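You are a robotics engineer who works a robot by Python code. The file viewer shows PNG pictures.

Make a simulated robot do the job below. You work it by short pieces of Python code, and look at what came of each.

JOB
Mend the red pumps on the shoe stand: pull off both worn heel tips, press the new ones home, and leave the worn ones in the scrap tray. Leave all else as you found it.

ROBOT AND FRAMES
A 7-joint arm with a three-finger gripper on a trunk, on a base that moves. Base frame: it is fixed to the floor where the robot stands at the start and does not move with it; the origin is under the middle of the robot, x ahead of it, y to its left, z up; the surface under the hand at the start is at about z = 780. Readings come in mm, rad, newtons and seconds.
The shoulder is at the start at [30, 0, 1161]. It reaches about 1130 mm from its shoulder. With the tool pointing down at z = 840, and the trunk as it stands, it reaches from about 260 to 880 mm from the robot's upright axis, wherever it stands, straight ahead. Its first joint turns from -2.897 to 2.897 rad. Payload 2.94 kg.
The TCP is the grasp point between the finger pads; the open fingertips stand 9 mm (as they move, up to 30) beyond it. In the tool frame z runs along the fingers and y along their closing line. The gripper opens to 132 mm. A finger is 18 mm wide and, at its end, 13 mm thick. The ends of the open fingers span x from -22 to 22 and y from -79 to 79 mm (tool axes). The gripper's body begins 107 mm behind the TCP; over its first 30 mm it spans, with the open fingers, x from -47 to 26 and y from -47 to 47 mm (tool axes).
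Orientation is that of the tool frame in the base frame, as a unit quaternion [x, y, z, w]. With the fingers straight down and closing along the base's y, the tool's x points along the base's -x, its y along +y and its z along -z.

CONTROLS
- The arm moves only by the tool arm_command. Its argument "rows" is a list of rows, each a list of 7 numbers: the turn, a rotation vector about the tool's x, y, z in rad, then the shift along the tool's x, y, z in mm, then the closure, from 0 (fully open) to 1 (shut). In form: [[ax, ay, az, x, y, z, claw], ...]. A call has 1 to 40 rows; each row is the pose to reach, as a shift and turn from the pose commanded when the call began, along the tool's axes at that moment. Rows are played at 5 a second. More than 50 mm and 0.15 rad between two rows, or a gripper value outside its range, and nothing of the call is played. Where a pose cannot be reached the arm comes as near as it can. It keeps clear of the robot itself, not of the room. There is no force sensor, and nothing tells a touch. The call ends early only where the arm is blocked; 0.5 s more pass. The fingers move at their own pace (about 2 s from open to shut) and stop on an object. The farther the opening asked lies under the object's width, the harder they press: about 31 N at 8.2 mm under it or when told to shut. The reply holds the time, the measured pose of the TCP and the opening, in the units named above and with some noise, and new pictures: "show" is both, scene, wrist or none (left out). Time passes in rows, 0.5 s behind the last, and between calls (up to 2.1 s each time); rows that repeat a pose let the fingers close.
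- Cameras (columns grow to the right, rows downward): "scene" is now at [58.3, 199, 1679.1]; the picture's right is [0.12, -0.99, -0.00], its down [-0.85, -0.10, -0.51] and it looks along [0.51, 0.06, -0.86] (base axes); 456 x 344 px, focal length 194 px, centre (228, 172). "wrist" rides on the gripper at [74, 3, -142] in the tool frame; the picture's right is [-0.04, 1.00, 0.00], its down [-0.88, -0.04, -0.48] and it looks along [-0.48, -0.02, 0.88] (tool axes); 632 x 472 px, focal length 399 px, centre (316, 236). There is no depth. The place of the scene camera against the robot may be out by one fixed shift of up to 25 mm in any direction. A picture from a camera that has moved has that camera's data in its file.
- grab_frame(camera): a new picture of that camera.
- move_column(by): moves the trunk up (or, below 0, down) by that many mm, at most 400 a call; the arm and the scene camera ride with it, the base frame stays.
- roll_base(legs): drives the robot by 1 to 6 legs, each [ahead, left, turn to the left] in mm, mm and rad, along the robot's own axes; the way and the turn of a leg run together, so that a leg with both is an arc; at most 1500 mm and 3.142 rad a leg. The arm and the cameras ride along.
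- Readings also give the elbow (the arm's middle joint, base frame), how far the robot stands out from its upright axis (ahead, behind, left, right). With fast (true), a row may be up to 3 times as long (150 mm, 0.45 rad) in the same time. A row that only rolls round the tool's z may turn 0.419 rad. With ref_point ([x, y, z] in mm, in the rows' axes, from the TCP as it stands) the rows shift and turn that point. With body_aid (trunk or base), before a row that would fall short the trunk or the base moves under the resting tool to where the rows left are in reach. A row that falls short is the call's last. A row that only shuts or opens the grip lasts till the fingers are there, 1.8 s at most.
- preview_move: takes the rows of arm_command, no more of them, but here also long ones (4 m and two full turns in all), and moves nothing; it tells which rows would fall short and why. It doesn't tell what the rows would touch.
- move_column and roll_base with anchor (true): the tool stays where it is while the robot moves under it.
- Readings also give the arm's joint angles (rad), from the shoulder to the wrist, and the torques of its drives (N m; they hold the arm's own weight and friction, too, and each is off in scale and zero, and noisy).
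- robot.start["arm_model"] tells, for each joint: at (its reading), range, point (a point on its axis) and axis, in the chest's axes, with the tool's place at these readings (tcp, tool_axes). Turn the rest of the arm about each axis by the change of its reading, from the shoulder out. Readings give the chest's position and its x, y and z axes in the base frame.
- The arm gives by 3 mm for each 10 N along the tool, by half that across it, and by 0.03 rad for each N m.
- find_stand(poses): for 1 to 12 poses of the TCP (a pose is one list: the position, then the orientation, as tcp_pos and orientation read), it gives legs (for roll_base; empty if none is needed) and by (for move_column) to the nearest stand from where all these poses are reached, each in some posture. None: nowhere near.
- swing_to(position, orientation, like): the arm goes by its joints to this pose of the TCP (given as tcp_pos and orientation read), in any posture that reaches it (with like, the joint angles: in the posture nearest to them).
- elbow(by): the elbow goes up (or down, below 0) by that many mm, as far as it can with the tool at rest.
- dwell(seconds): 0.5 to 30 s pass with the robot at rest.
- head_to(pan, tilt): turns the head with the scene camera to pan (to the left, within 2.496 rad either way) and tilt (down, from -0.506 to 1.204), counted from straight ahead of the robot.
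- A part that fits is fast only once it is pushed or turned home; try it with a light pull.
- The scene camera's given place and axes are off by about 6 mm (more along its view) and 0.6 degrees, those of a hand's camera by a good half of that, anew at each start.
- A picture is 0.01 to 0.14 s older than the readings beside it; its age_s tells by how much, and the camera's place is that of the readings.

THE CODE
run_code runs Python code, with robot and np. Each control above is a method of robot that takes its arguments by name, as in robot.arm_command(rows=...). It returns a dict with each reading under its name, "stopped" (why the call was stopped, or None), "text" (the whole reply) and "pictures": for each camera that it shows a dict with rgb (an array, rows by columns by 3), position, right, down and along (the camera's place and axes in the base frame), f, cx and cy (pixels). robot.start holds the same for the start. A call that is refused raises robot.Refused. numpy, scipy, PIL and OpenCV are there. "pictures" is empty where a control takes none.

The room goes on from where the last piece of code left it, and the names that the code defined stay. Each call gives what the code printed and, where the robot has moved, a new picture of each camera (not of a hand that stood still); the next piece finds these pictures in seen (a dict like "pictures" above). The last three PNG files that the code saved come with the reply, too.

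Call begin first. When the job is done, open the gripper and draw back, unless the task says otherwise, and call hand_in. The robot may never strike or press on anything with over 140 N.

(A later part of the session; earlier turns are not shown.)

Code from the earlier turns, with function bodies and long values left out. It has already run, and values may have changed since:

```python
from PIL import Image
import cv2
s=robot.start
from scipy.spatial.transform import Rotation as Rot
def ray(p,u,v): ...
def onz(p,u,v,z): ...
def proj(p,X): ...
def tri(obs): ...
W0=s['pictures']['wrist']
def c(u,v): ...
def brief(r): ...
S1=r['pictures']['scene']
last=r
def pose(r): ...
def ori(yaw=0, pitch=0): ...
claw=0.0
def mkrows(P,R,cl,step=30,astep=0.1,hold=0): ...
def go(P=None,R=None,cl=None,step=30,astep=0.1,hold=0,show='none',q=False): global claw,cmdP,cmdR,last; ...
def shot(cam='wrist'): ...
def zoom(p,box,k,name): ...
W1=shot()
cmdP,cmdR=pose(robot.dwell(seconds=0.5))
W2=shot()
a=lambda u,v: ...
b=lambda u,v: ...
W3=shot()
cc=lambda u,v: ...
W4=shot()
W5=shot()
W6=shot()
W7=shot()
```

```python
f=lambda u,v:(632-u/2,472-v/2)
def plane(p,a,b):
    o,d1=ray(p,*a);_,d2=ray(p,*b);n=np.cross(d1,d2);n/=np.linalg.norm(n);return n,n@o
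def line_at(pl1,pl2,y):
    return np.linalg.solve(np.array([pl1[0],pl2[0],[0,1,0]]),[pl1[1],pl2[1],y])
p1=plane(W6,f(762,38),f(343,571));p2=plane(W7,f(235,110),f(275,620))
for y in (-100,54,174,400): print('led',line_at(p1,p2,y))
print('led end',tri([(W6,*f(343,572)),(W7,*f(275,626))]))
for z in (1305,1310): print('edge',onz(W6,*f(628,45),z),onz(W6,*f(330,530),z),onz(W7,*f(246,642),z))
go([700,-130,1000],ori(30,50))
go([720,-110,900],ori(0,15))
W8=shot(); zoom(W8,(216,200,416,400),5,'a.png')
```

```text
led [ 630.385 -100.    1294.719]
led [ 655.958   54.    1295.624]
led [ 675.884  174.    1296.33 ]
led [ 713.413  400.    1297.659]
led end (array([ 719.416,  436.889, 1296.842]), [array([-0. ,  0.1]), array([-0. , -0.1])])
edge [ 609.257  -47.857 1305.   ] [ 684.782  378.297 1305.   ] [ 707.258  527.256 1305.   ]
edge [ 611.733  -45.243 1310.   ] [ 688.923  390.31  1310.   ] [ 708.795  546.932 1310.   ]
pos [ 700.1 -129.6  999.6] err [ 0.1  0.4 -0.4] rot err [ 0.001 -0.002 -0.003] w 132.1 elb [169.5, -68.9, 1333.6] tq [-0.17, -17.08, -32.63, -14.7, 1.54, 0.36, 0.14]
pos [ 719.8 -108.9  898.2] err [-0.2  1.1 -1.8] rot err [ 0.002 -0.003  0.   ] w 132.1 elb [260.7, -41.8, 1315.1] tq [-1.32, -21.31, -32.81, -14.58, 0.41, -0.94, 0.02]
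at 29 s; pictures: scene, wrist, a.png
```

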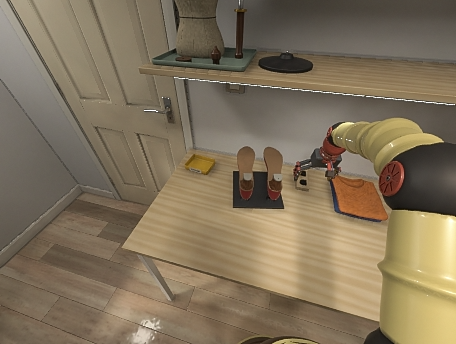

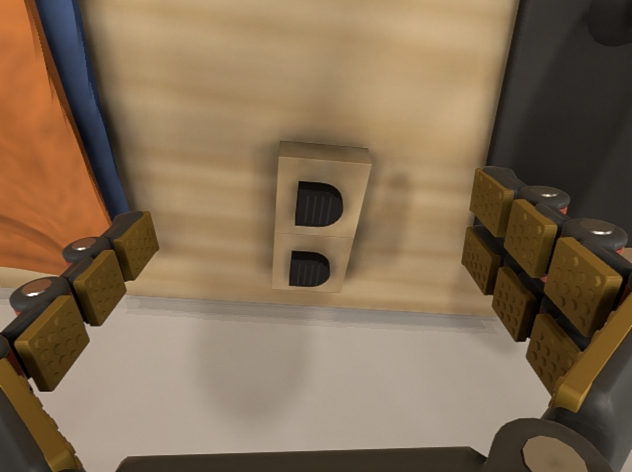

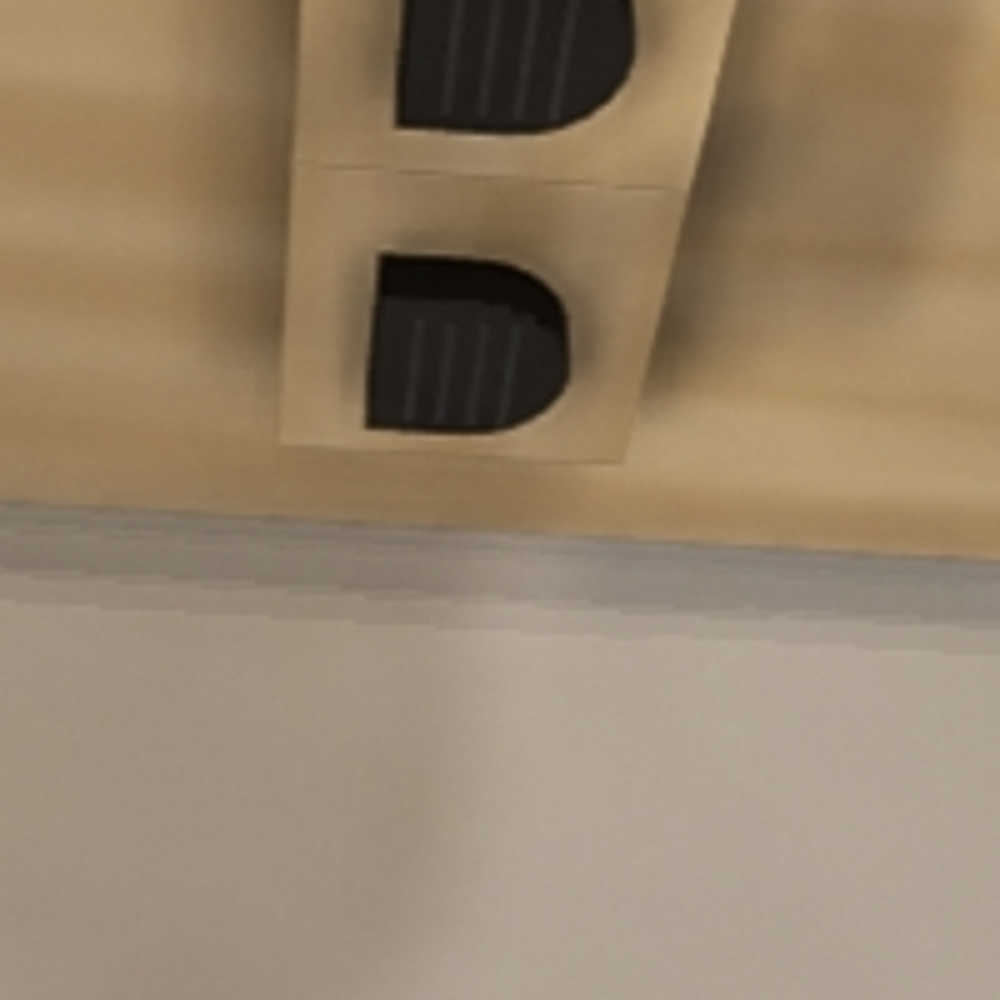

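```python
zoom(W8,(250,130,400,305),6,'a.png')
go([790,-170,890],ori(75,15),cl=0.72,hold=3)
W9=shot(); print(last['width'])
Image.fromarray(W9['rgb']).resize((1264,944),Image.BICUBIC).save('b.png')
```

```text
pos [ 791.1 -168.1  887.9] err [ 1.1  1.9 -2.1] rot err [ 0.005  0.003 -0.005] w 37.0 elb [375.3, -109.5, 1209.1] tq [0.0, -28.1, -34.86, -14.31, 0.76, 0.23, 0.05]
37.0
at 33 s; pictures: scene, wrist, a.png, b.png
```

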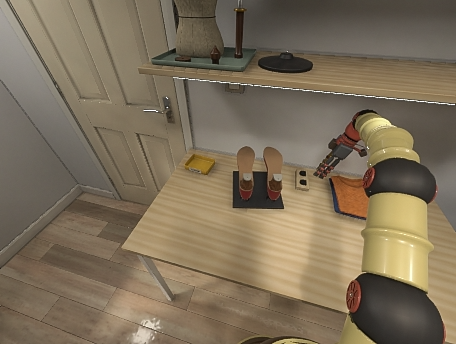

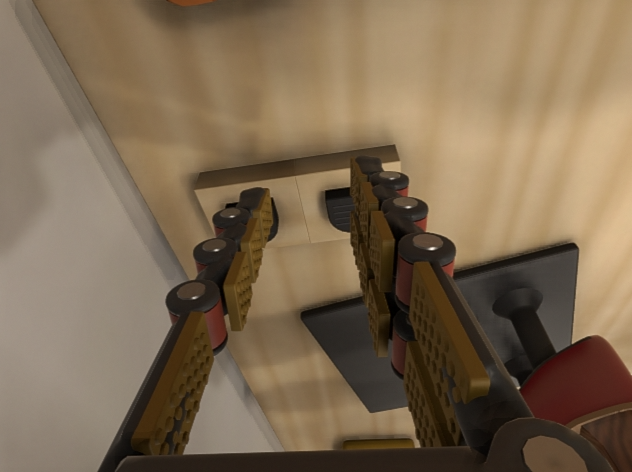

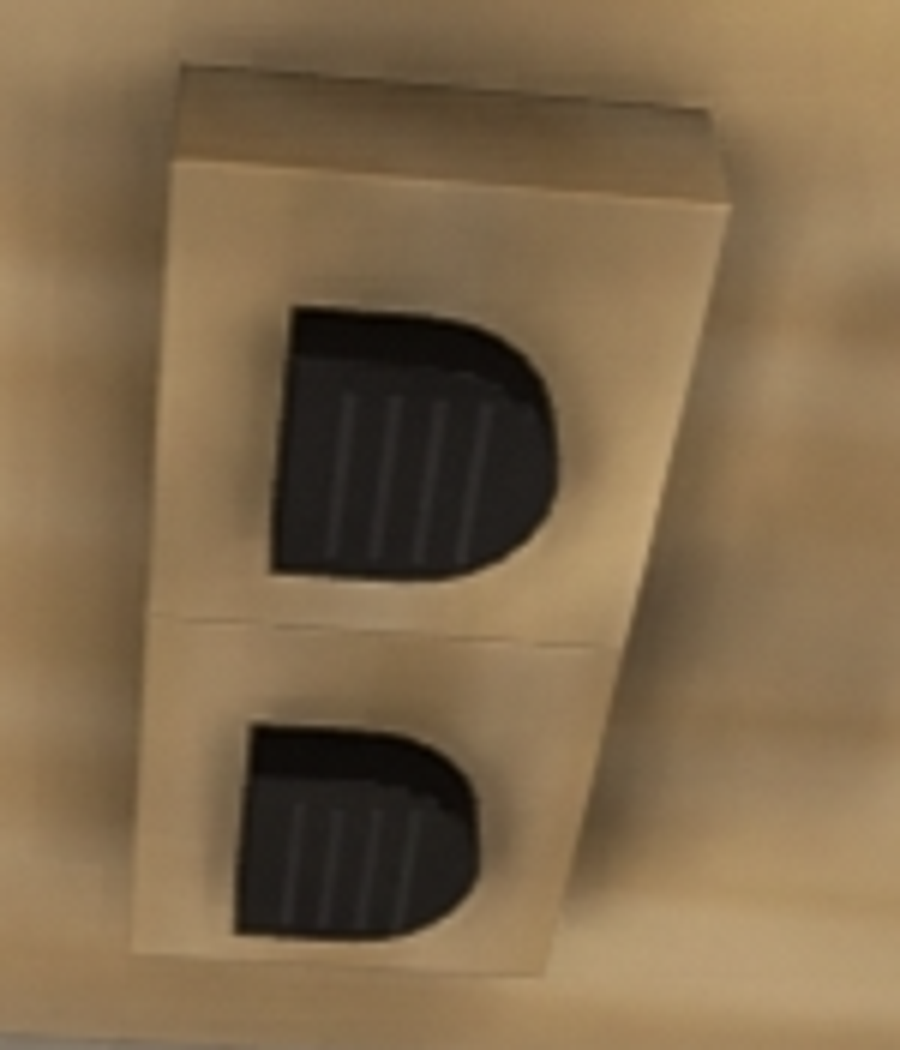

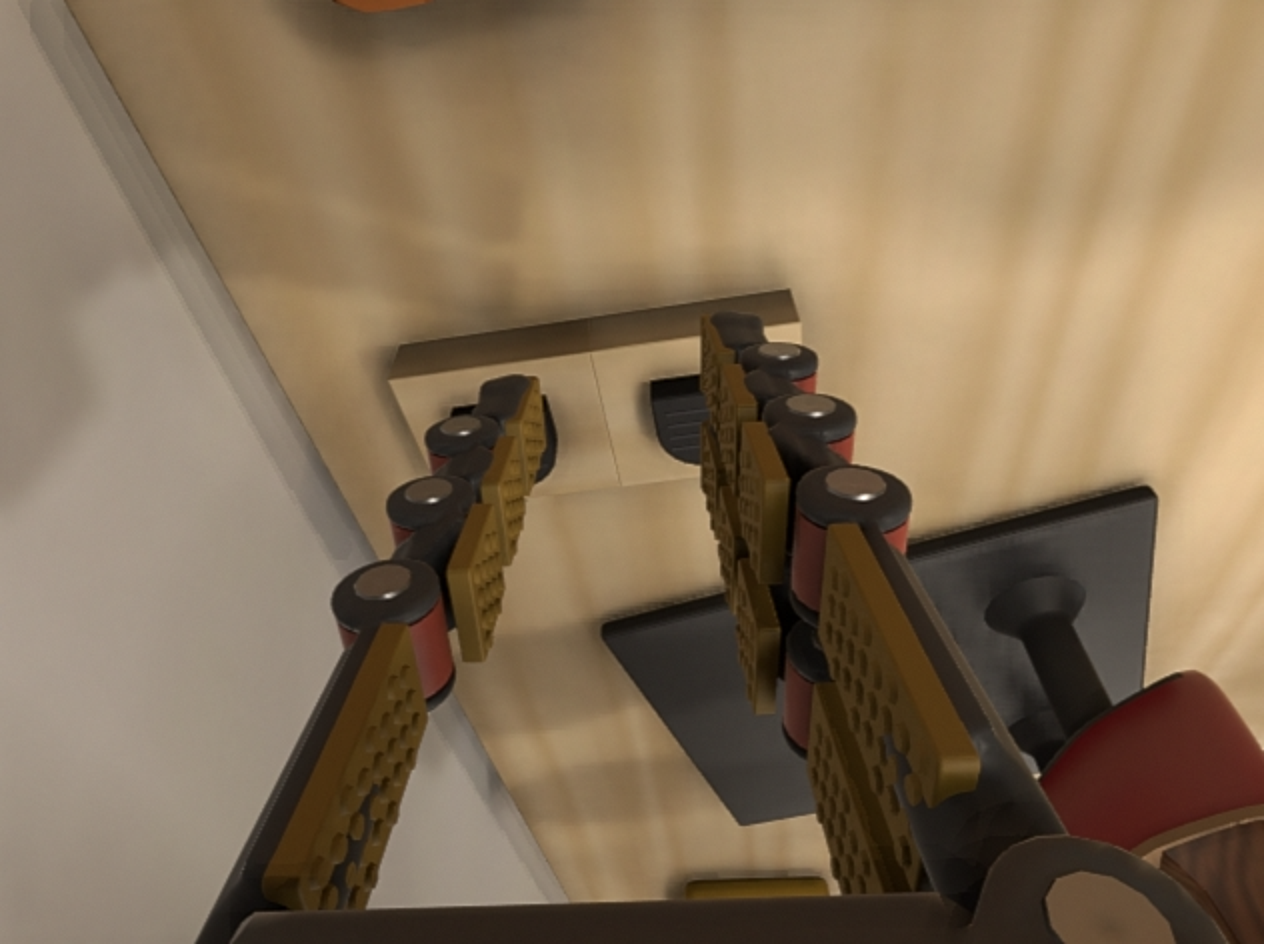

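```python
zoom(W9,(210,140,410,300),6,'a.png')
go([800,-160,870],ori(80,25),cl=0.2,hold=3)
W10=shot()
zoom(W10,(170,90,450,260),5,'b.png')
go([760,-100,950],ori(65,40),cl=0.2)
W11=shot()
Image.fromarray(W11['rgb']).resize((1264,944),Image.BICUBIC).save('c.png')
```

```text
pos [ 801.9 -160.6  868.7] err [ 1.9 -0.6 -1.3] rot err [ 0.004 -0.003  0.004] w 105.6 elb [387.8, -131.5, 1179.5] tq [-0.78, -29.25, -35.41, -14.28, 1.09, 0.52, 0.07]
pos [761.4 -97.6 949. ] err [ 1.4  2.4 -1. ] rot err [-0.001  0.001 -0.002] w 105.6 elb [308.9, -107.8, 1268.3] tq [-0.55, -25.19, -34.47, -14.34, 1.58, 0.62, 0.09]
at 35 s; pictures: scene, wrist, a.png, b.png, c.png
```

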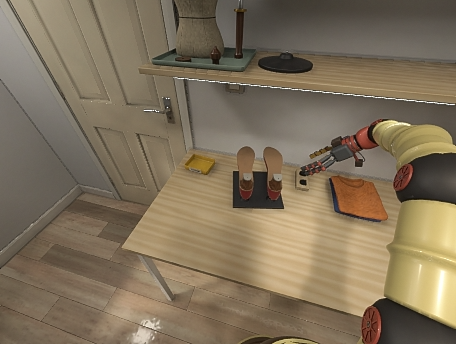

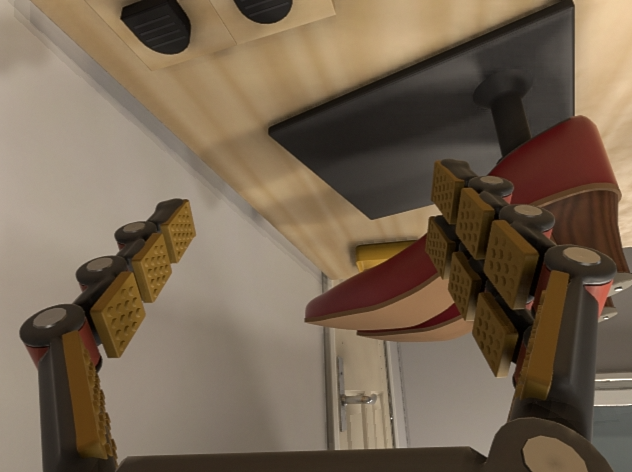

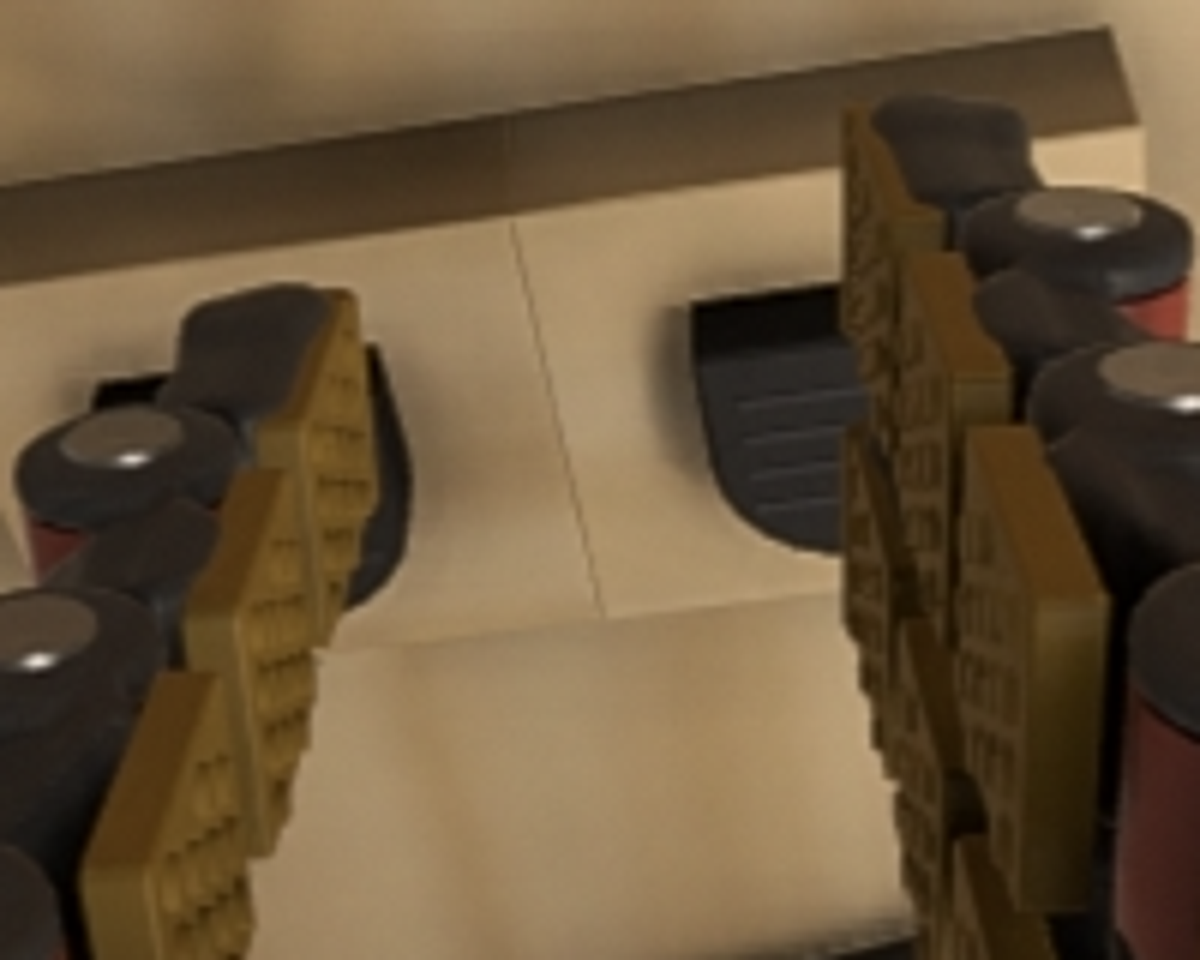

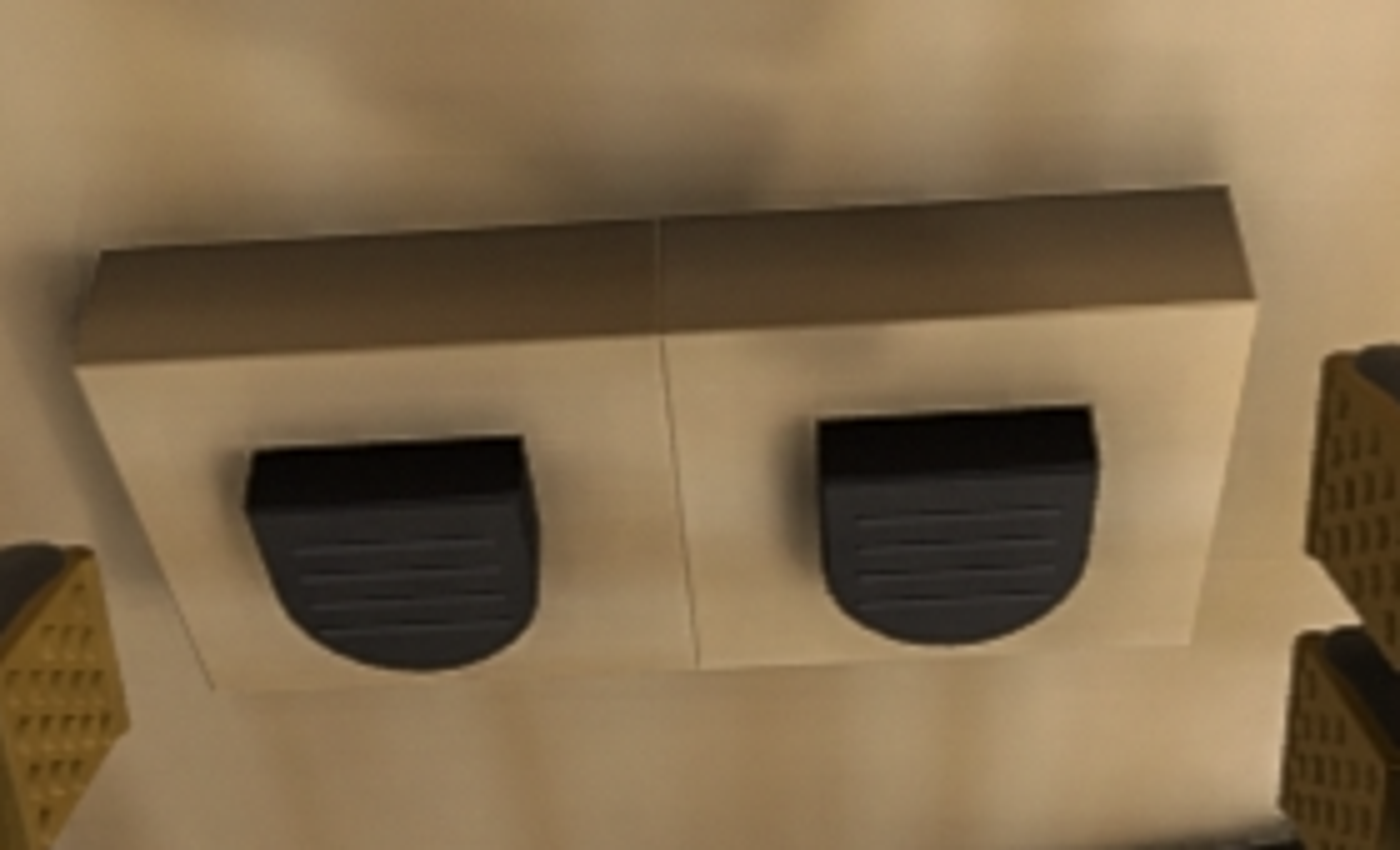

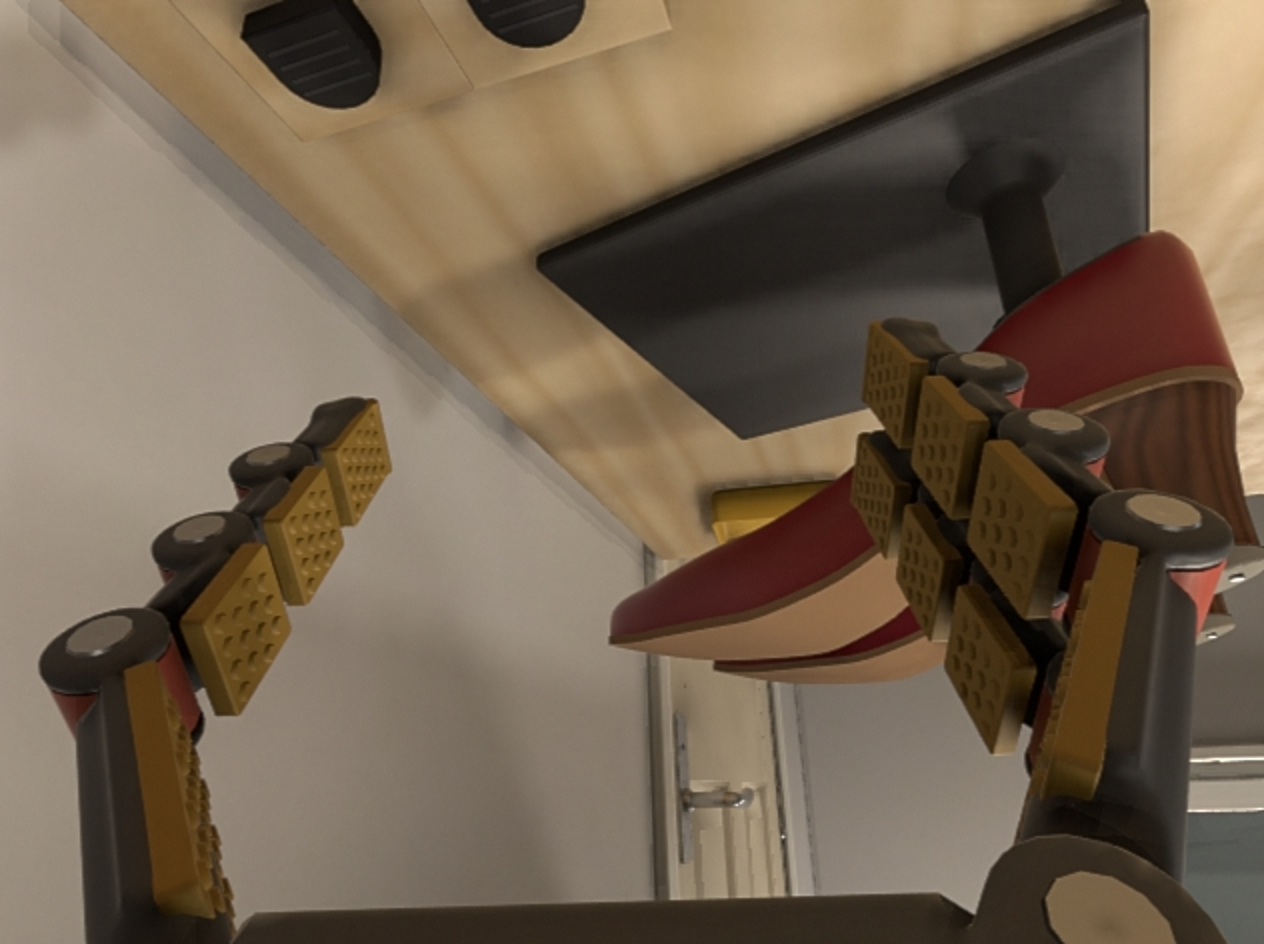

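```python
from scipy.optimize import least_squares
# nominal camera in tool frame
P0,R0=pose(s)
def camR(p):
    M=np.array([p['right'],p['down'],p['along']]).T
    return Rot.from_matrix(M)
tc=R0.inv().apply(W0['position']-P0); Rc=R0.inv()*camR(W0)
print(tc,Rc.as_matrix().T)
def Z(x0,y0,k): return lambda u,v:(x0+u/k,y0+v/k)
OBS=[]
def add(p,z,**kw):
    for n,uv in kw.items(): OBS.append((p,n,np.array(z(*uv))))
add(W1,Z(200,260,5),Rpin=(221,599),Lpin=(1034,527),Rc1=(143,738),Rc2=(358,719),Lc1=(929,670),Lc2=(1151,654))
add(W2,Z(150,150,4),Rpin=(273,685),Lpin=(1005,633),Rc1=(222,767),Rc2=(407,755),Lc1=(903,721),Lc2=(1101,708))
add(W3,Z(120,120,3),Rpin=(238,317),Lpin=(862,278),Rc2=(359,362),Lc1=(770,339))
add(W4,Z(0,0,1),Rpin=(395.5,184.5),Lpin=(590.5,170.5))
add(W5,Z(216,160,6),Rpin=(676,377),Lpin=(1003,438),Rc1=(380,417),Lc1=(806,463))
add(W8,Z(250,130,6),Bnm=(173,160),Bnp=(731,206),Bfm=(131,950),Bfp=(545,975),Bnm0=(181,64),Sm=(149,614),Sp=(625,649),Nn0=(291,307),Nn=(288,357),Nf=(271,573),Fn0=(250,723),Fn=(247,775),Ff=(234,933))
add(W10,Z(170,90,5),Bnm=(1257,298),Bnm0=(1227,186),Bfm=(75,367),Bfm0=(101,251),Bfp=(213,689),Bnp=(1189,644),Sm=(661,335),Sp=(697,666),Nn0=(1091,405),Nn=(1099,459),Nf=(820,477),Nf0=(817,421),Fn0=(523,436),Fn=(524,490),Ff=(246,506))
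add(W9,Z(210,140,6),Bnm=(1143,125),Bnm0=(1109,28),Sm=(512,217),Sp=(606,618),Nf0=(691,303))
add(W9,Z(0,0,2),Bfm=(389,380),Bfm0=(398,346))
add(W11,Z(0,0,2),Bnp=(671,28),Sp=(472,89),Bfp=(303,141),Rpin=(1238,577),Lpin=(1215,636),Ff=(243,36))
def corr(p,h):
    R=camR(p); Rn=(R*Rot.from_rotvec(h[3:6])).as_matrix()
    q=dict(p); q['position']=p['position']+R.apply(h[:3]); q['right'],q['down'],q['along']=Rn.T
    q['f']=p['f']*(1+h[6]) if len(h)>6 else p['f']
    return q
def bundle(OBS,fixf=True):
    names=sorted({n for _,n,_ in OBS})
    X0=[tri([(p,*uv) for p,m,uv in OBS if m==n])[0] for n in names]
    views=[];
    for p,_,_ in OBS:
        if not any(p is v for v in views): views.append(p)
    vi=lambda p:[i for i,v in enumerate(views) if v is p][0]
    idx=[vi(p) for p,_,_ in OBS]; nv=len(views)
    def res(x):
        h=x[:7];E=x[7:7+6*nv].reshape(-1,6);X=x[7+6*nv:].reshape(-1,3)
        cs=[corr(v,h+np.r_[E[i],0]) for i,v in enumerate(views)]
        r=[(proj(cs[i],X[names.index(n)])-uv)/0.5 for i,(p,n,uv) in zip(idx,OBS)]
        return np.r_[np.ravel(r),h[:3]/3,h[3:6]/0.006,h[6]/(1e-5 if fixf else 0.01),(E/np.array([.3,.3,.3,.001,.001,.001])).ravel()]
    o=least_squares(res,np.r_[np.zeros(7+6*nv),np.ravel(X0)],x_scale='jac',loss='soft_l1')
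    h=o.x[:7];X=dict(zip(names,o.x[7+6*nv:].reshape(-1,3)))
    cov=np.linalg.inv(o.jac.T@o.jac)
    print('h',h[:3],h[3:]*1000,'sd',np.sqrt(np.diag(cov))[:3],np.sqrt(np.diag(cov))[3:7]*1000,'rms px',np.sqrt(np.mean(o.fun[:2*len(OBS)]**2))*.5)
    print(o.x[7:7+6*nv].reshape(-1,6)*[1,1,1,1e3,1e3,1e3])
    return h,X
h,X=bundle(OBS)
for n in X: print(n,X[n])
h2,X2=bundle(OBS,False)
```

```text
[  74.08     4.12  -139.861] [[-0.043  0.999 -0.002]
 [-0.879 -0.039 -0.475]
 [-0.475 -0.019  0.88 ]]
h [ 1.675 -1.202 -1.064] [4.709 4.925 3.718 0.   ] sd [0.86  1.37  0.691] [2.432 2.891 1.67  0.01 ] rms px 0.24395520487776393
[[-0.016 -0.187 -0.009  0.561 -0.032 -0.039]
 [-0.013  0.296  0.076 -0.692 -0.046 -0.037]
 [ 0.228 -0.198  0.048  0.48   0.566 -0.114]
 [-0.077 -0.022 -0.024  0.081 -0.151  0.028]
 [-0.19   0.022 -0.008 -0.258 -0.353  0.055]
 [-0.009 -0.056  0.03   0.178  0.035 -0.052]
 [ 0.026  0.178 -0.017 -0.434 -0.052  0.106]
 [-0.153 -0.125  0.115  0.337 -0.362 -0.073]
 [ 0.316  0.13  -0.298 -0.18   0.626  0.219]]
Bfm [ 876.398 -147.242  795.761]
Bfm0 [ 876.046 -148.512  777.904]
Bfp [885.875 -87.72  795.572]
Bnm [ 745.326 -127.303  796.092]
Bnm0 [ 745.404 -127.224  776.53 ]
Bnp [754.507 -67.81  796.343]
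Ff [ 861.348 -130.602  805.454]
Fn [ 829.496 -126.408  806.087]
Fn0 [ 829.995 -126.136  796.837]
Lc1 [651.95  161.813 959.071]
Lc2 [650.334 195.104 958.853]
Lpin [626.077 176.19  956.163]
Nf [ 796.022 -120.623  805.772]
Nf0 [ 795.871 -120.85   797.007]
Nn [ 764.676 -116.353  805.868]
Nn0 [ 764.462 -116.106  796.982]
Rc1 [660.72   42.247 958.874]
Rc2 [658.585  75.427 958.69 ]
Rpin [635.364  56.943 955.568]
Sm [ 810.66  -137.12   796.124]
Sp [820.096 -77.84  796.185]
h [ 1.53  -1.649 -2.787] [4.163 5.371 3.693 6.969] sd [0.878 1.464 2.045] [2.474 2.919 1.653 7.702] rms px 0.2316278239586694
[[-0.016 -0.148 -0.025  0.421 -0.031 -0.03 ]
 [-0.011  0.291  0.069 -0.703 -0.045 -0.039]
 [ 0.233 -0.201  0.049  0.494  0.583 -0.108]
 [-0.089 -0.028 -0.01   0.093 -0.214  0.029]
 [-0.164  0.006 -0.006 -0.165 -0.305  0.038]
 [-0.017 -0.054  0.019  0.156  0.03  -0.052]
 [ 0.025  0.175  0.009 -0.443 -0.042  0.1  ]
 [-0.159 -0.116  0.1    0.317 -0.384 -0.08 ]
 [ 0.316  0.116 -0.312 -0.142  0.667  0.235]]
at 35 s; pictures: none, as the robot has not moved
```

```python
def toolcam(h):
    M=Rc.as_matrix()
    return corr(dict(position=tc,right=M[:,0],down=M[:,1],along=M[:,2],f=399.,cx=316.,cy=236.),h)
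TC=toolcam(h)
def onx(p,u,v,x):
    o,d=ray(p,u,v); return o+d*(x-o[0])/d[0]
z9=Z(210,140,6)
for n,uv,x in [('s+',(356,293),9),('s-',(377,500),-9),('a+',(842,108),22),('a-',(842,330),4),('b+',(842,430),-4),('b-',(843,625),-22)]:
    print(n,onx(TC,*z9(*uv),x),[onz(TC,*z9(*uv),z) for z in (24,28)])
C=lambda p:corr(p,h)
print('toe',tri([(C(W11),305,321),(C(W5),84,232)]))
for z in (930,945,955): print('sole edge',[onz(C(W4),u,v,z) for u,v in [(341,240),(343,215),(350,253)]])
S2=shot('scene'); zoom(S2,(290,95,456,215),8,'a.png')
print({k:v for k,v in S2.items() if k!='rgb'}, last['joint angles'])
zoom(S1,(330,100,456,230),8,'b.png')
```

```text
s+ [  9.    -17.263  32.509] [array([ 12.279, -16.123,  24.   ]), array([ 10.738, -16.659,  28.   ])]
s- [ -9.    -17.406  33.007] [array([ -4.603, -16.197,  24.   ]), array([ -6.555, -16.734,  28.   ])]
a+ [22.    20.103 32.079] [array([24.512, 19.435, 24.   ]), array([23.268, 19.766, 28.   ])]
a- [ 4.    20.105 32.905] [array([ 7.681, 19.372, 24.   ]), array([ 6.028, 19.702, 28.   ])]
b+ [-4.    19.976 31.719] [array([-0.428, 19.342, 24.   ]), array([-2.279, 19.671, 28.   ])]
b- [-22.     20.041  32.315] [array([-17.298,  19.358,  24.   ]), array([-19.56 ,  19.687,  28.   ])]
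toe (array([855.051,  71.736, 947.524]), [array([-0.3, -1.4]), array([0.4, 1.4])])
sole edge [array([846.826,  30.993, 930.   ]), array([760.692,  29.864, 930.   ]), array([910.226,  45.162, 930.   ])]
sole edge [array([795.209,  28.334, 945.   ]), array([718.967,  27.334, 945.   ]), array([851.327,  40.875, 945.   ])]
sole edge [array([760.797,  26.561, 955.   ]), array([691.15 ,  25.648, 955.   ]), array([812.061,  38.018, 955.   ])]
{'position': array([  83. ,  199.5, 1502.4]), 'right': array([ 0.1  , -0.995, -0.001]), 'down': array([-0.684, -0.068, -0.727]), 'along': array([ 0.723,  0.073, -0.687]), 'f': 193.6, 'cx': 228.0, 'cy': 172.0, 'age_s': 0.041} [0.37, 0.475, 0.389, 1.079, 0.745, 1.241, -1.77]
at 35 s; pictures: a.png, b.png
```

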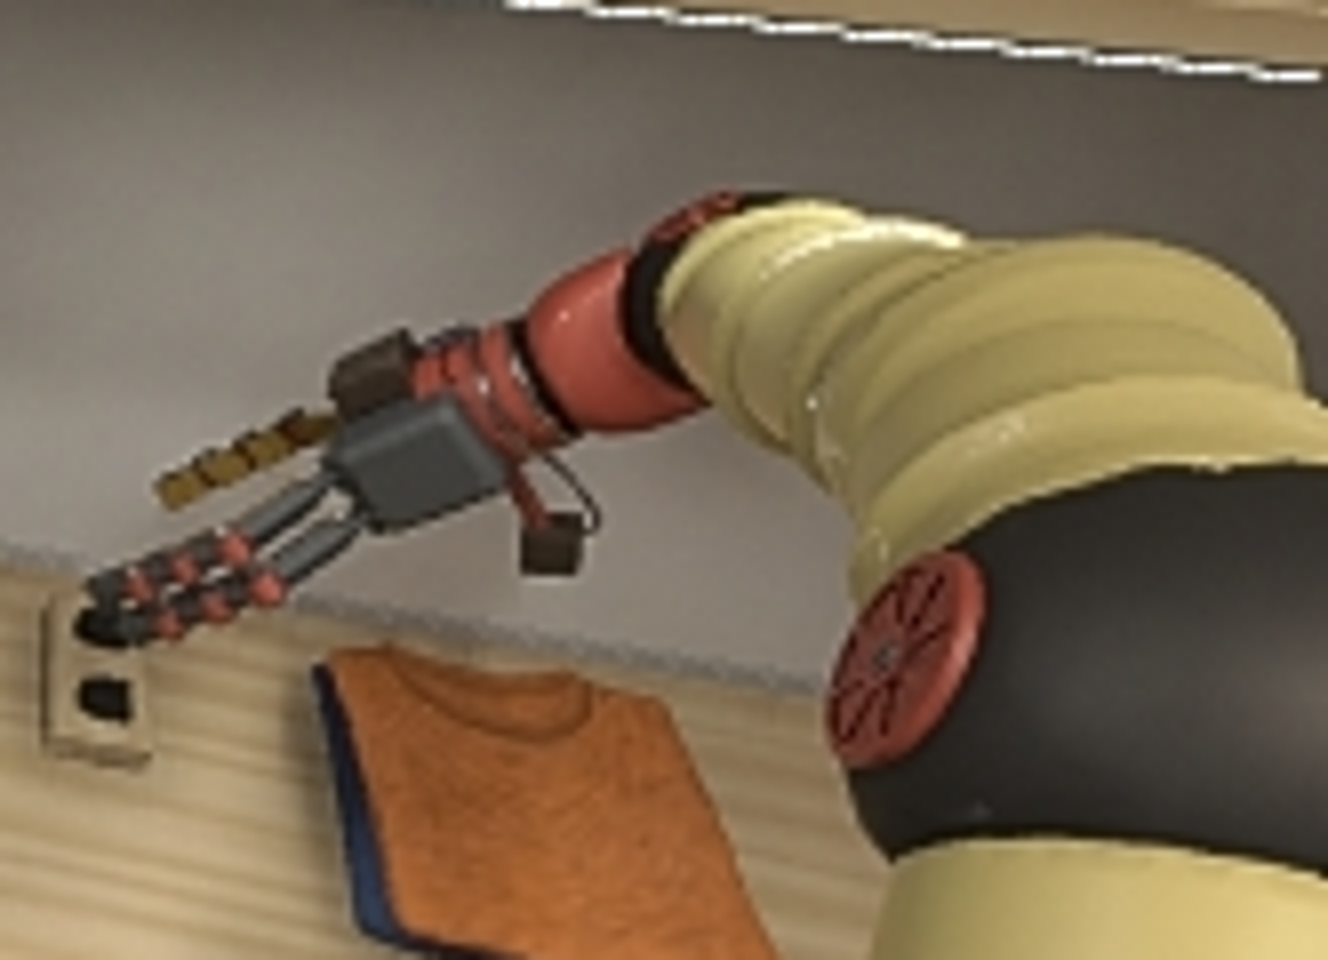

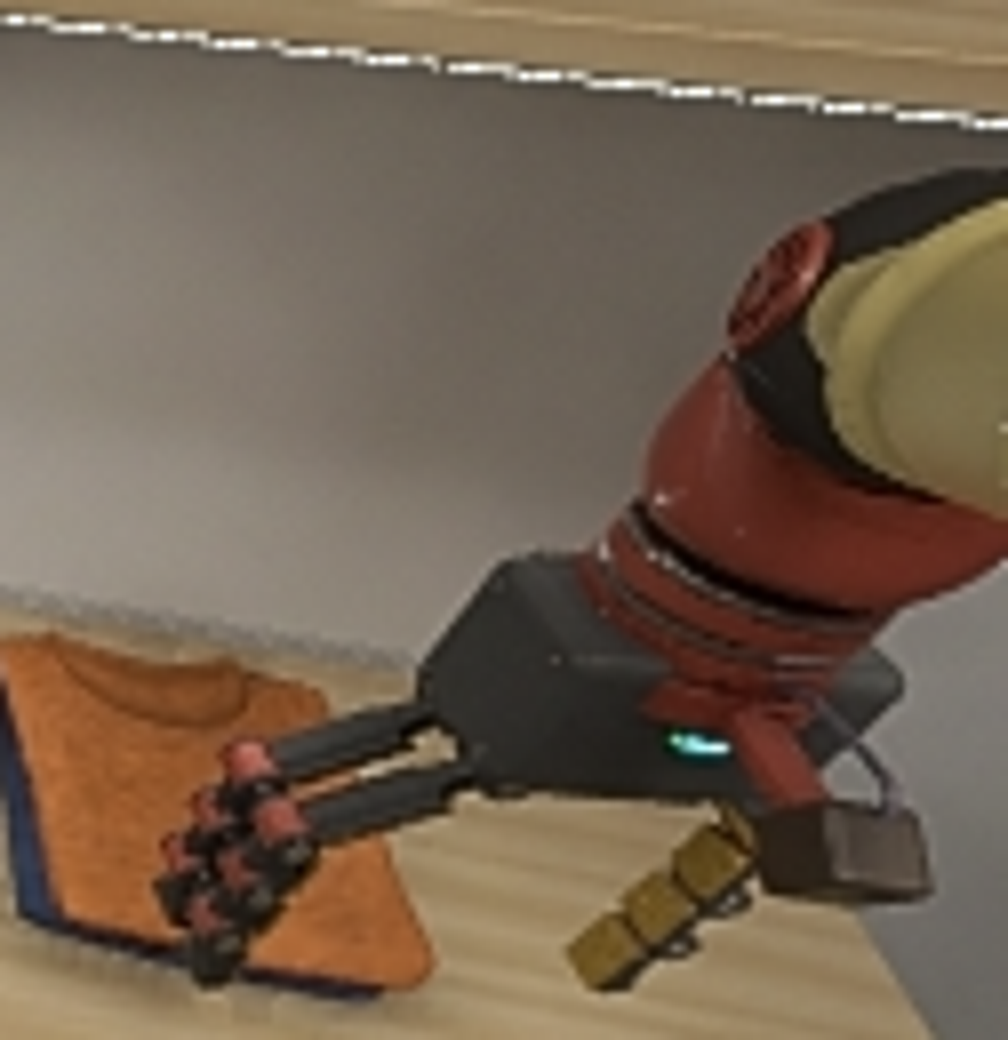

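```python
def rect(p,cx,cy,z,half=30,k=10,yaw=0,gain=1,grid=True):
    q=C(p); n=2*half*k
    ii,jj=np.mgrid[0:n,0:n]
    a_=half-(ii+.5)/k; b_=half-(jj+.5)/k   # up = +a (forward), left = +b
    c_,s_=np.cos(np.radians(yaw)),np.sin(np.radians(yaw))
    P=np.stack([cx+a_*c_-b_*s_,cy+a_*s_+b_*c_,np.full(a_.shape,z,float)],-1)-q['position']
    d=P@q['along'];u=q['cx']+q['f']*(P@q['right'])/d-.5;v=q['cy']+q['f']*(P@q['down'])/d-.5
    I=cv2.remap(p['rgb'],u.astype('f4'),v.astype('f4'),cv2.INTER_CUBIC)
    if gain!=1: I=(255*(I/255.)**(1/gain)).astype('u1')
    if grid:
        J=I.copy()
        for t in range(-half//10*10,half+1,10):
            x=int((half+t)*k); col=(0,255,255) if t==0 else (0,255,0)
            cv2.line(J,(x,0),(x,n),col,1);cv2.line(J,(0,x),(n,x),col,1)
        I=cv2.addWeighted(I,.65,J,.35,0)
    return I
def save(name,*rows): Image.fromarray(np.vstack([np.hstack(r) for r in rows])).save(name)
Nm=(X['Nn']+X['Nf'])/2;Fm=(X['Fn']+X['Ff'])/2;Rm=(X['Rc1']+X['Rc2'])/2;Lm=(X['Lc1']+X['Lc2'])/2
def fw(yaw): return np.array([np.cos(np.radians(yaw)),np.sin(np.radians(yaw)),0])
yB=np.degrees(np.arctan2(*(X['Bfm']-X['Bnm'])[1::-1]));print(yB,Nm,Fm,Rm,Lm,np.degrees(np.arctan2(*(X['Rpin']-X['Lpin'])[1::-1])))
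yN=yB-90; yH=4.3
Nc=Nm-16*fw(yN);Fc=Fm-16*fw(yN);Rc_=Rm-16*fw(yH);Lc_=Lm-16*fw(yH)
save('a.png',[rect(W8,*Nc[:2],805.8,25,12,yN,1.8),rect(W10,*Nc[:2],805.8,25,12,yN,1.8)],[rect(W8,*Fc[:2],805.8,25,12,yN,1.8),rect(W10,*Fc[:2],805.8,25,12,yN,1.8)])
save('b.png',[rect(W1,*Rc_[:2],958.8,25,12,yH),rect(W1,*Lc_[:2],958.8,25,12,yH)],[rect(W2,*Rc_[:2],949.7,25,12,yH),rect(W2,*Lc_[:2],949.7,25,12,yH)])
zoom(W1,(100,150,560,320),3,'c.png')
```

```text
-8.64944813279121 [ 780.349 -118.488  805.82 ] [ 845.422 -128.505  805.77 ] [659.653  58.837 958.782] [651.142 178.458 958.962] -85.54659502400706
at 35 s; pictures: a.png, b.png, c.png
```

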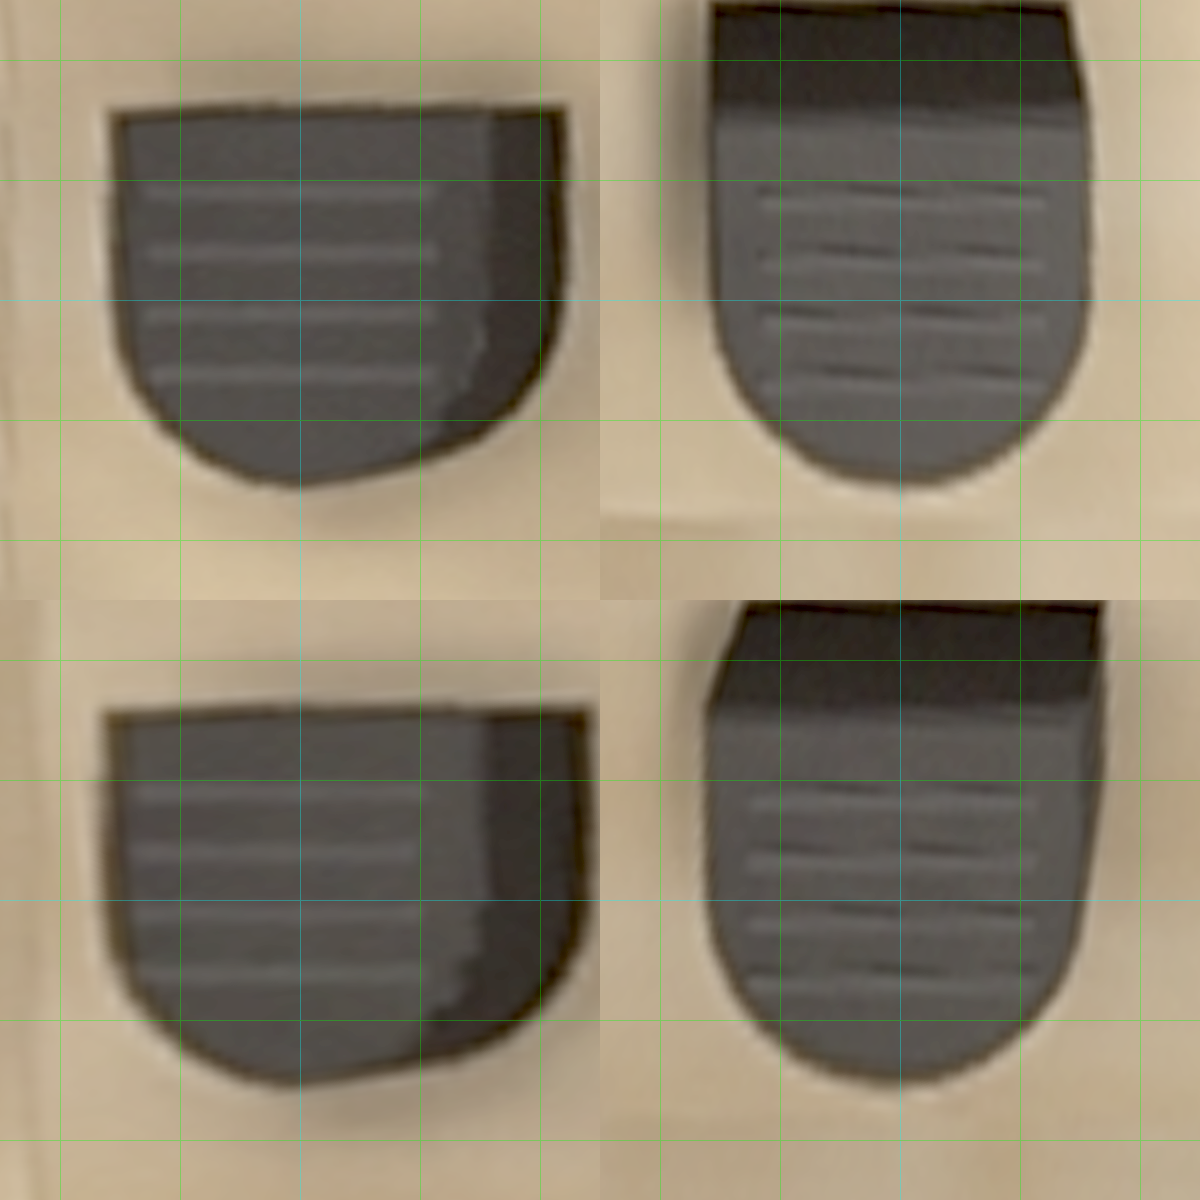

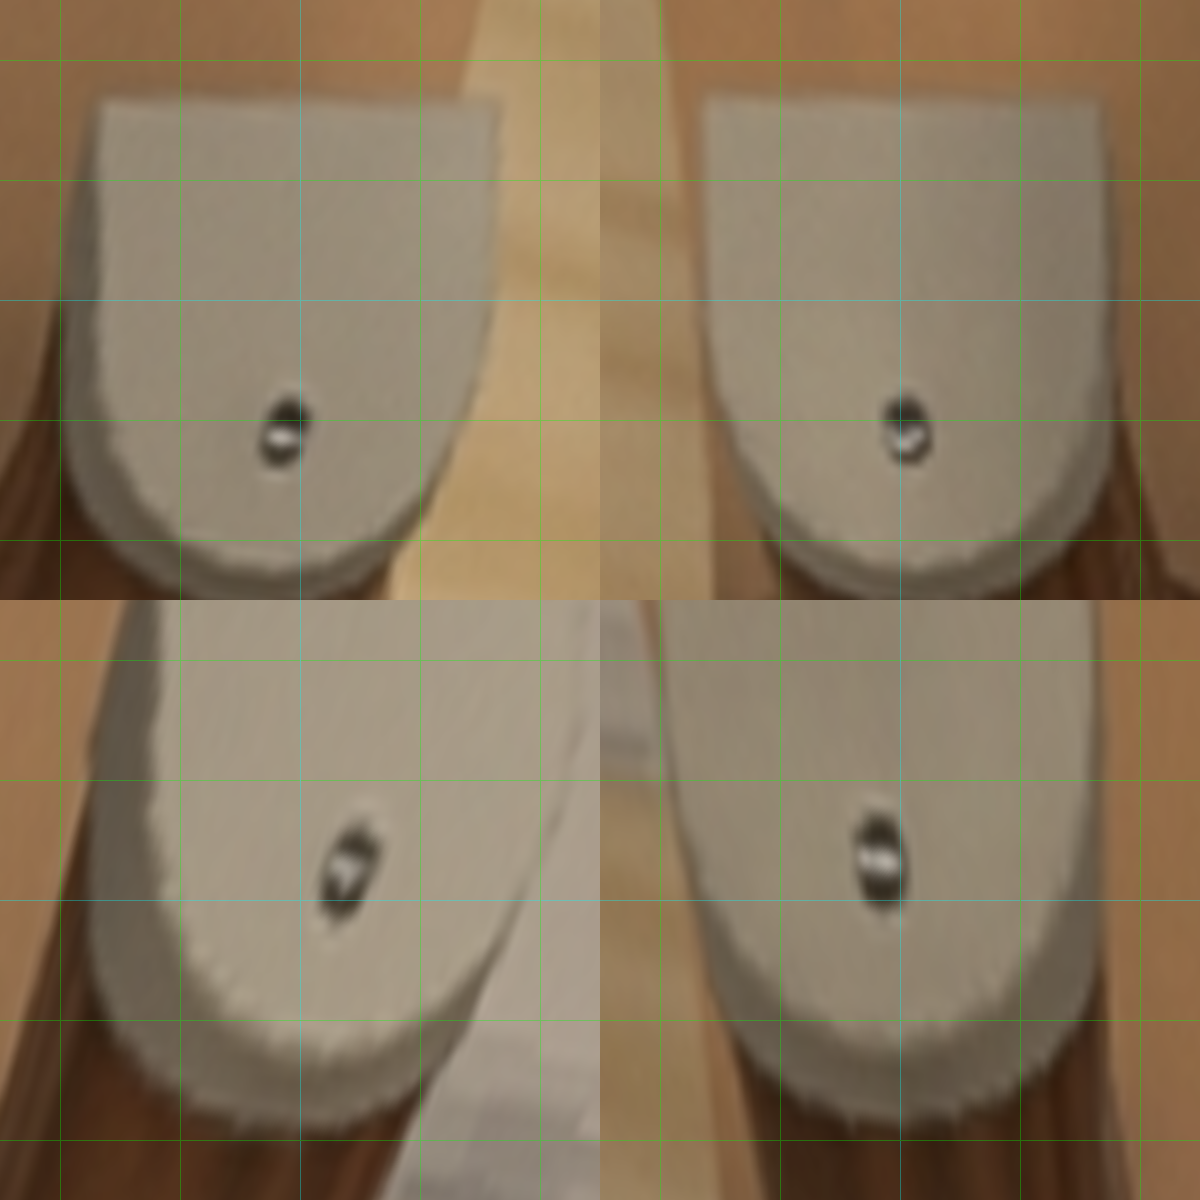

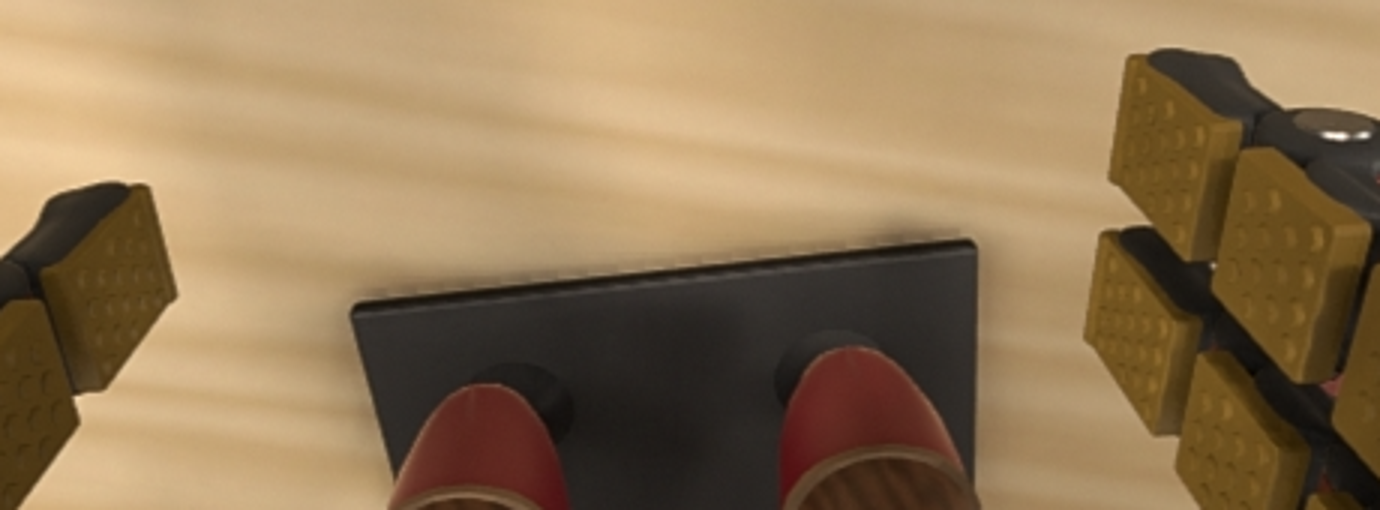

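```python
z_=Z(100,150,3)
for n,uv,x in [('s+',(148,186),9),('s-',(177,296),-9),('a+',(1128,56),22),('a-',(1109,180),4),('b+',(1100,233),-4),('b-',(1085,337),-22)]:
    print(n,onx(TC,*z_(*uv),x))
AM=s['arm_model']
def wrist_of(P,R): return np.array(P)-R.apply([0,0,268])
def shelf_gap(W):
    # distance of wrist centre from shelf edge / underside / led strip
    e=(627+0.172*(W[1]-54)-W[0])*0.9855; dz=1305-W[2]
    d1=np.hypot(max(e,0),max(dz,0)); d2=np.hypot(max(e+20,0),max(1294-W[2],0))
    return min(d1,d2)
FT=30.5
def tcp_for(F,R): return np.array(F,float)-R.apply([0,0,FT])
def settle(P,R,n=2,tol=0.4,**kw):
    # go, then trim the steady offset
    r=go(P+OFF,R,q=True,**kw)
    for i in range(n):
        e=np.array(P)-meas()[0]
        if np.linalg.norm(e)<tol: break
        go(cmdP+e,R,q=True)
    p,Rm=meas(); OFF[:]=cmdP-p
    print('at',p,'err',p-P,'rot',(Rm*R.inv()).as_rotvec(),'w',last['width'],'gap',round(shelf_gap(wrist_of(p,Rm)),1),'elb',last['elbow'],'tq',last['joint torques'])
def meas(n=3):
    global last
    ps=[];qs=[]
    for i in range(n):
        r=robot.grab_frame(camera='wrist'); p=r['pictures']['wrist']
        Rt=camR(p)*Rc.inv(); ps.append(p['position']-Rt.apply(tc)); qs.append(Rt.as_quat())
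    return np.mean(ps,0),Rot.from_quat(qs).mean()
OFF=np.zeros(3)
r=robot.grab_frame(camera='wrist'); print({k:v for k,v in r.items() if k!='pictures'})
print(meas(1)[0],meas(1)[0],meas(1)[0],last['tcp_pos'])
```

```text
s+ [  9.    -65.543  11.991]
s- [ -9.    -65.839  12.574]
a+ [22.    67.907 10.706]
a- [ 4.    67.954 10.931]
b+ [-4.    67.612 10.453]
b- [-22.     68.125  11.488]
{'stopped': None, 'text': 'taken', 'taken': ''}
[762.227 -98.765 949.917] [762.227 -98.765 949.917] [762.227 -98.765 949.917] [761.4, -97.6, 949.0]
at 35 s; pictures: none, as the robot has not moved
```

```python
T=[];Q=[]
for i in range(14):
    r=robot.arm_command(rows=[[0,0,0,0,0,0,claw]],show='wrist'); p=r['pictures']['wrist']
    P_,R_=pose(r); T.append(R_.inv().apply(p['position']-P_)); Q.append((R_.inv()*camR(p)).as_quat())
    print(P_,p['position'],T[-1],r['orientation'])
print(np.mean(T,0),np.std(T,0),Rot.from_quat(Q).mean().as_matrix().T)
```

```text
[760.2 -97.1 950. ] [ 695.3 -230.5 1011.3] [  74.255    2.199 -142.291] [-0.505, 0.793, 0.183, 0.289]
[760.6 -97.2 949.5] [ 695.7 -230.6 1010.8] [  74.255    2.626 -142.284] [-0.505, 0.792, 0.184, 0.288]
[760.4 -97.1 949.7] [ 695.6 -230.6 1011. ] [  74.292    2.493 -142.315] [-0.505, 0.792, 0.184, 0.288]
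[760.6 -97.  949.8] [ 695.7 -230.4 1011.2] [  74.19     2.626 -142.36 ] [-0.505, 0.792, 0.184, 0.288]
[760.6 -97.  949.8] [ 695.7 -230.4 1011.2] [  74.19     2.626 -142.36 ] [-0.505, 0.792, 0.184, 0.288]
[760.5 -97.  949.8] [ 695.7 -230.4 1011.1] [  74.222    2.535 -142.257] [-0.505, 0.792, 0.184, 0.288]
[760.5 -97.  949.8] [ 695.7 -230.4 1011.1] [  74.222    2.535 -142.257] [-0.505, 0.792, 0.184, 0.288]
[760.5 -97.  949.8] [ 695.7 -230.4 1011.1] [  74.222    2.535 -142.257] [-0.505, 0.792, 0.184, 0.288]
[760.5 -97.  949.8] [ 695.7 -230.4 1011.1] [  74.222    2.535 -142.257] [-0.505, 0.792, 0.184, 0.288]
[760.5 -97.  949.8] [ 695.7 -230.4 1011.1] [  74.222    2.535 -142.257] [-0.505, 0.792, 0.184, 0.288]
[760.5 -97.  949.8] [ 695.7 -230.4 1011.1] [  74.222    2.535 -142.257] [-0.505, 0.792, 0.184, 0.288]
[760.5 -97.  949.8] [ 695.7 -230.4 1011.1] [  74.222    2.535 -142.257] [-0.505, 0.792, 0.184, 0.288]
[760.5 -97.  949.8] [ 695.7 -230.4 1011.1] [  74.222    2.535 -142.257] [-0.505, 0.792, 0.184, 0.288]
[760.5 -97.  949.8] [ 695.7 -230.4 1011.1] [  74.222    2.535 -142.257] [-0.505, 0.792, 0.184, 0.288]
[  74.227    2.528 -142.28 ] [0.025 0.099 0.037] [[-0.043  0.999  0.003]
 [-0.879 -0.037 -0.476]
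 [-0.475 -0.023  0.88 ]]
at 40 s; pictures: scene, wrist
```

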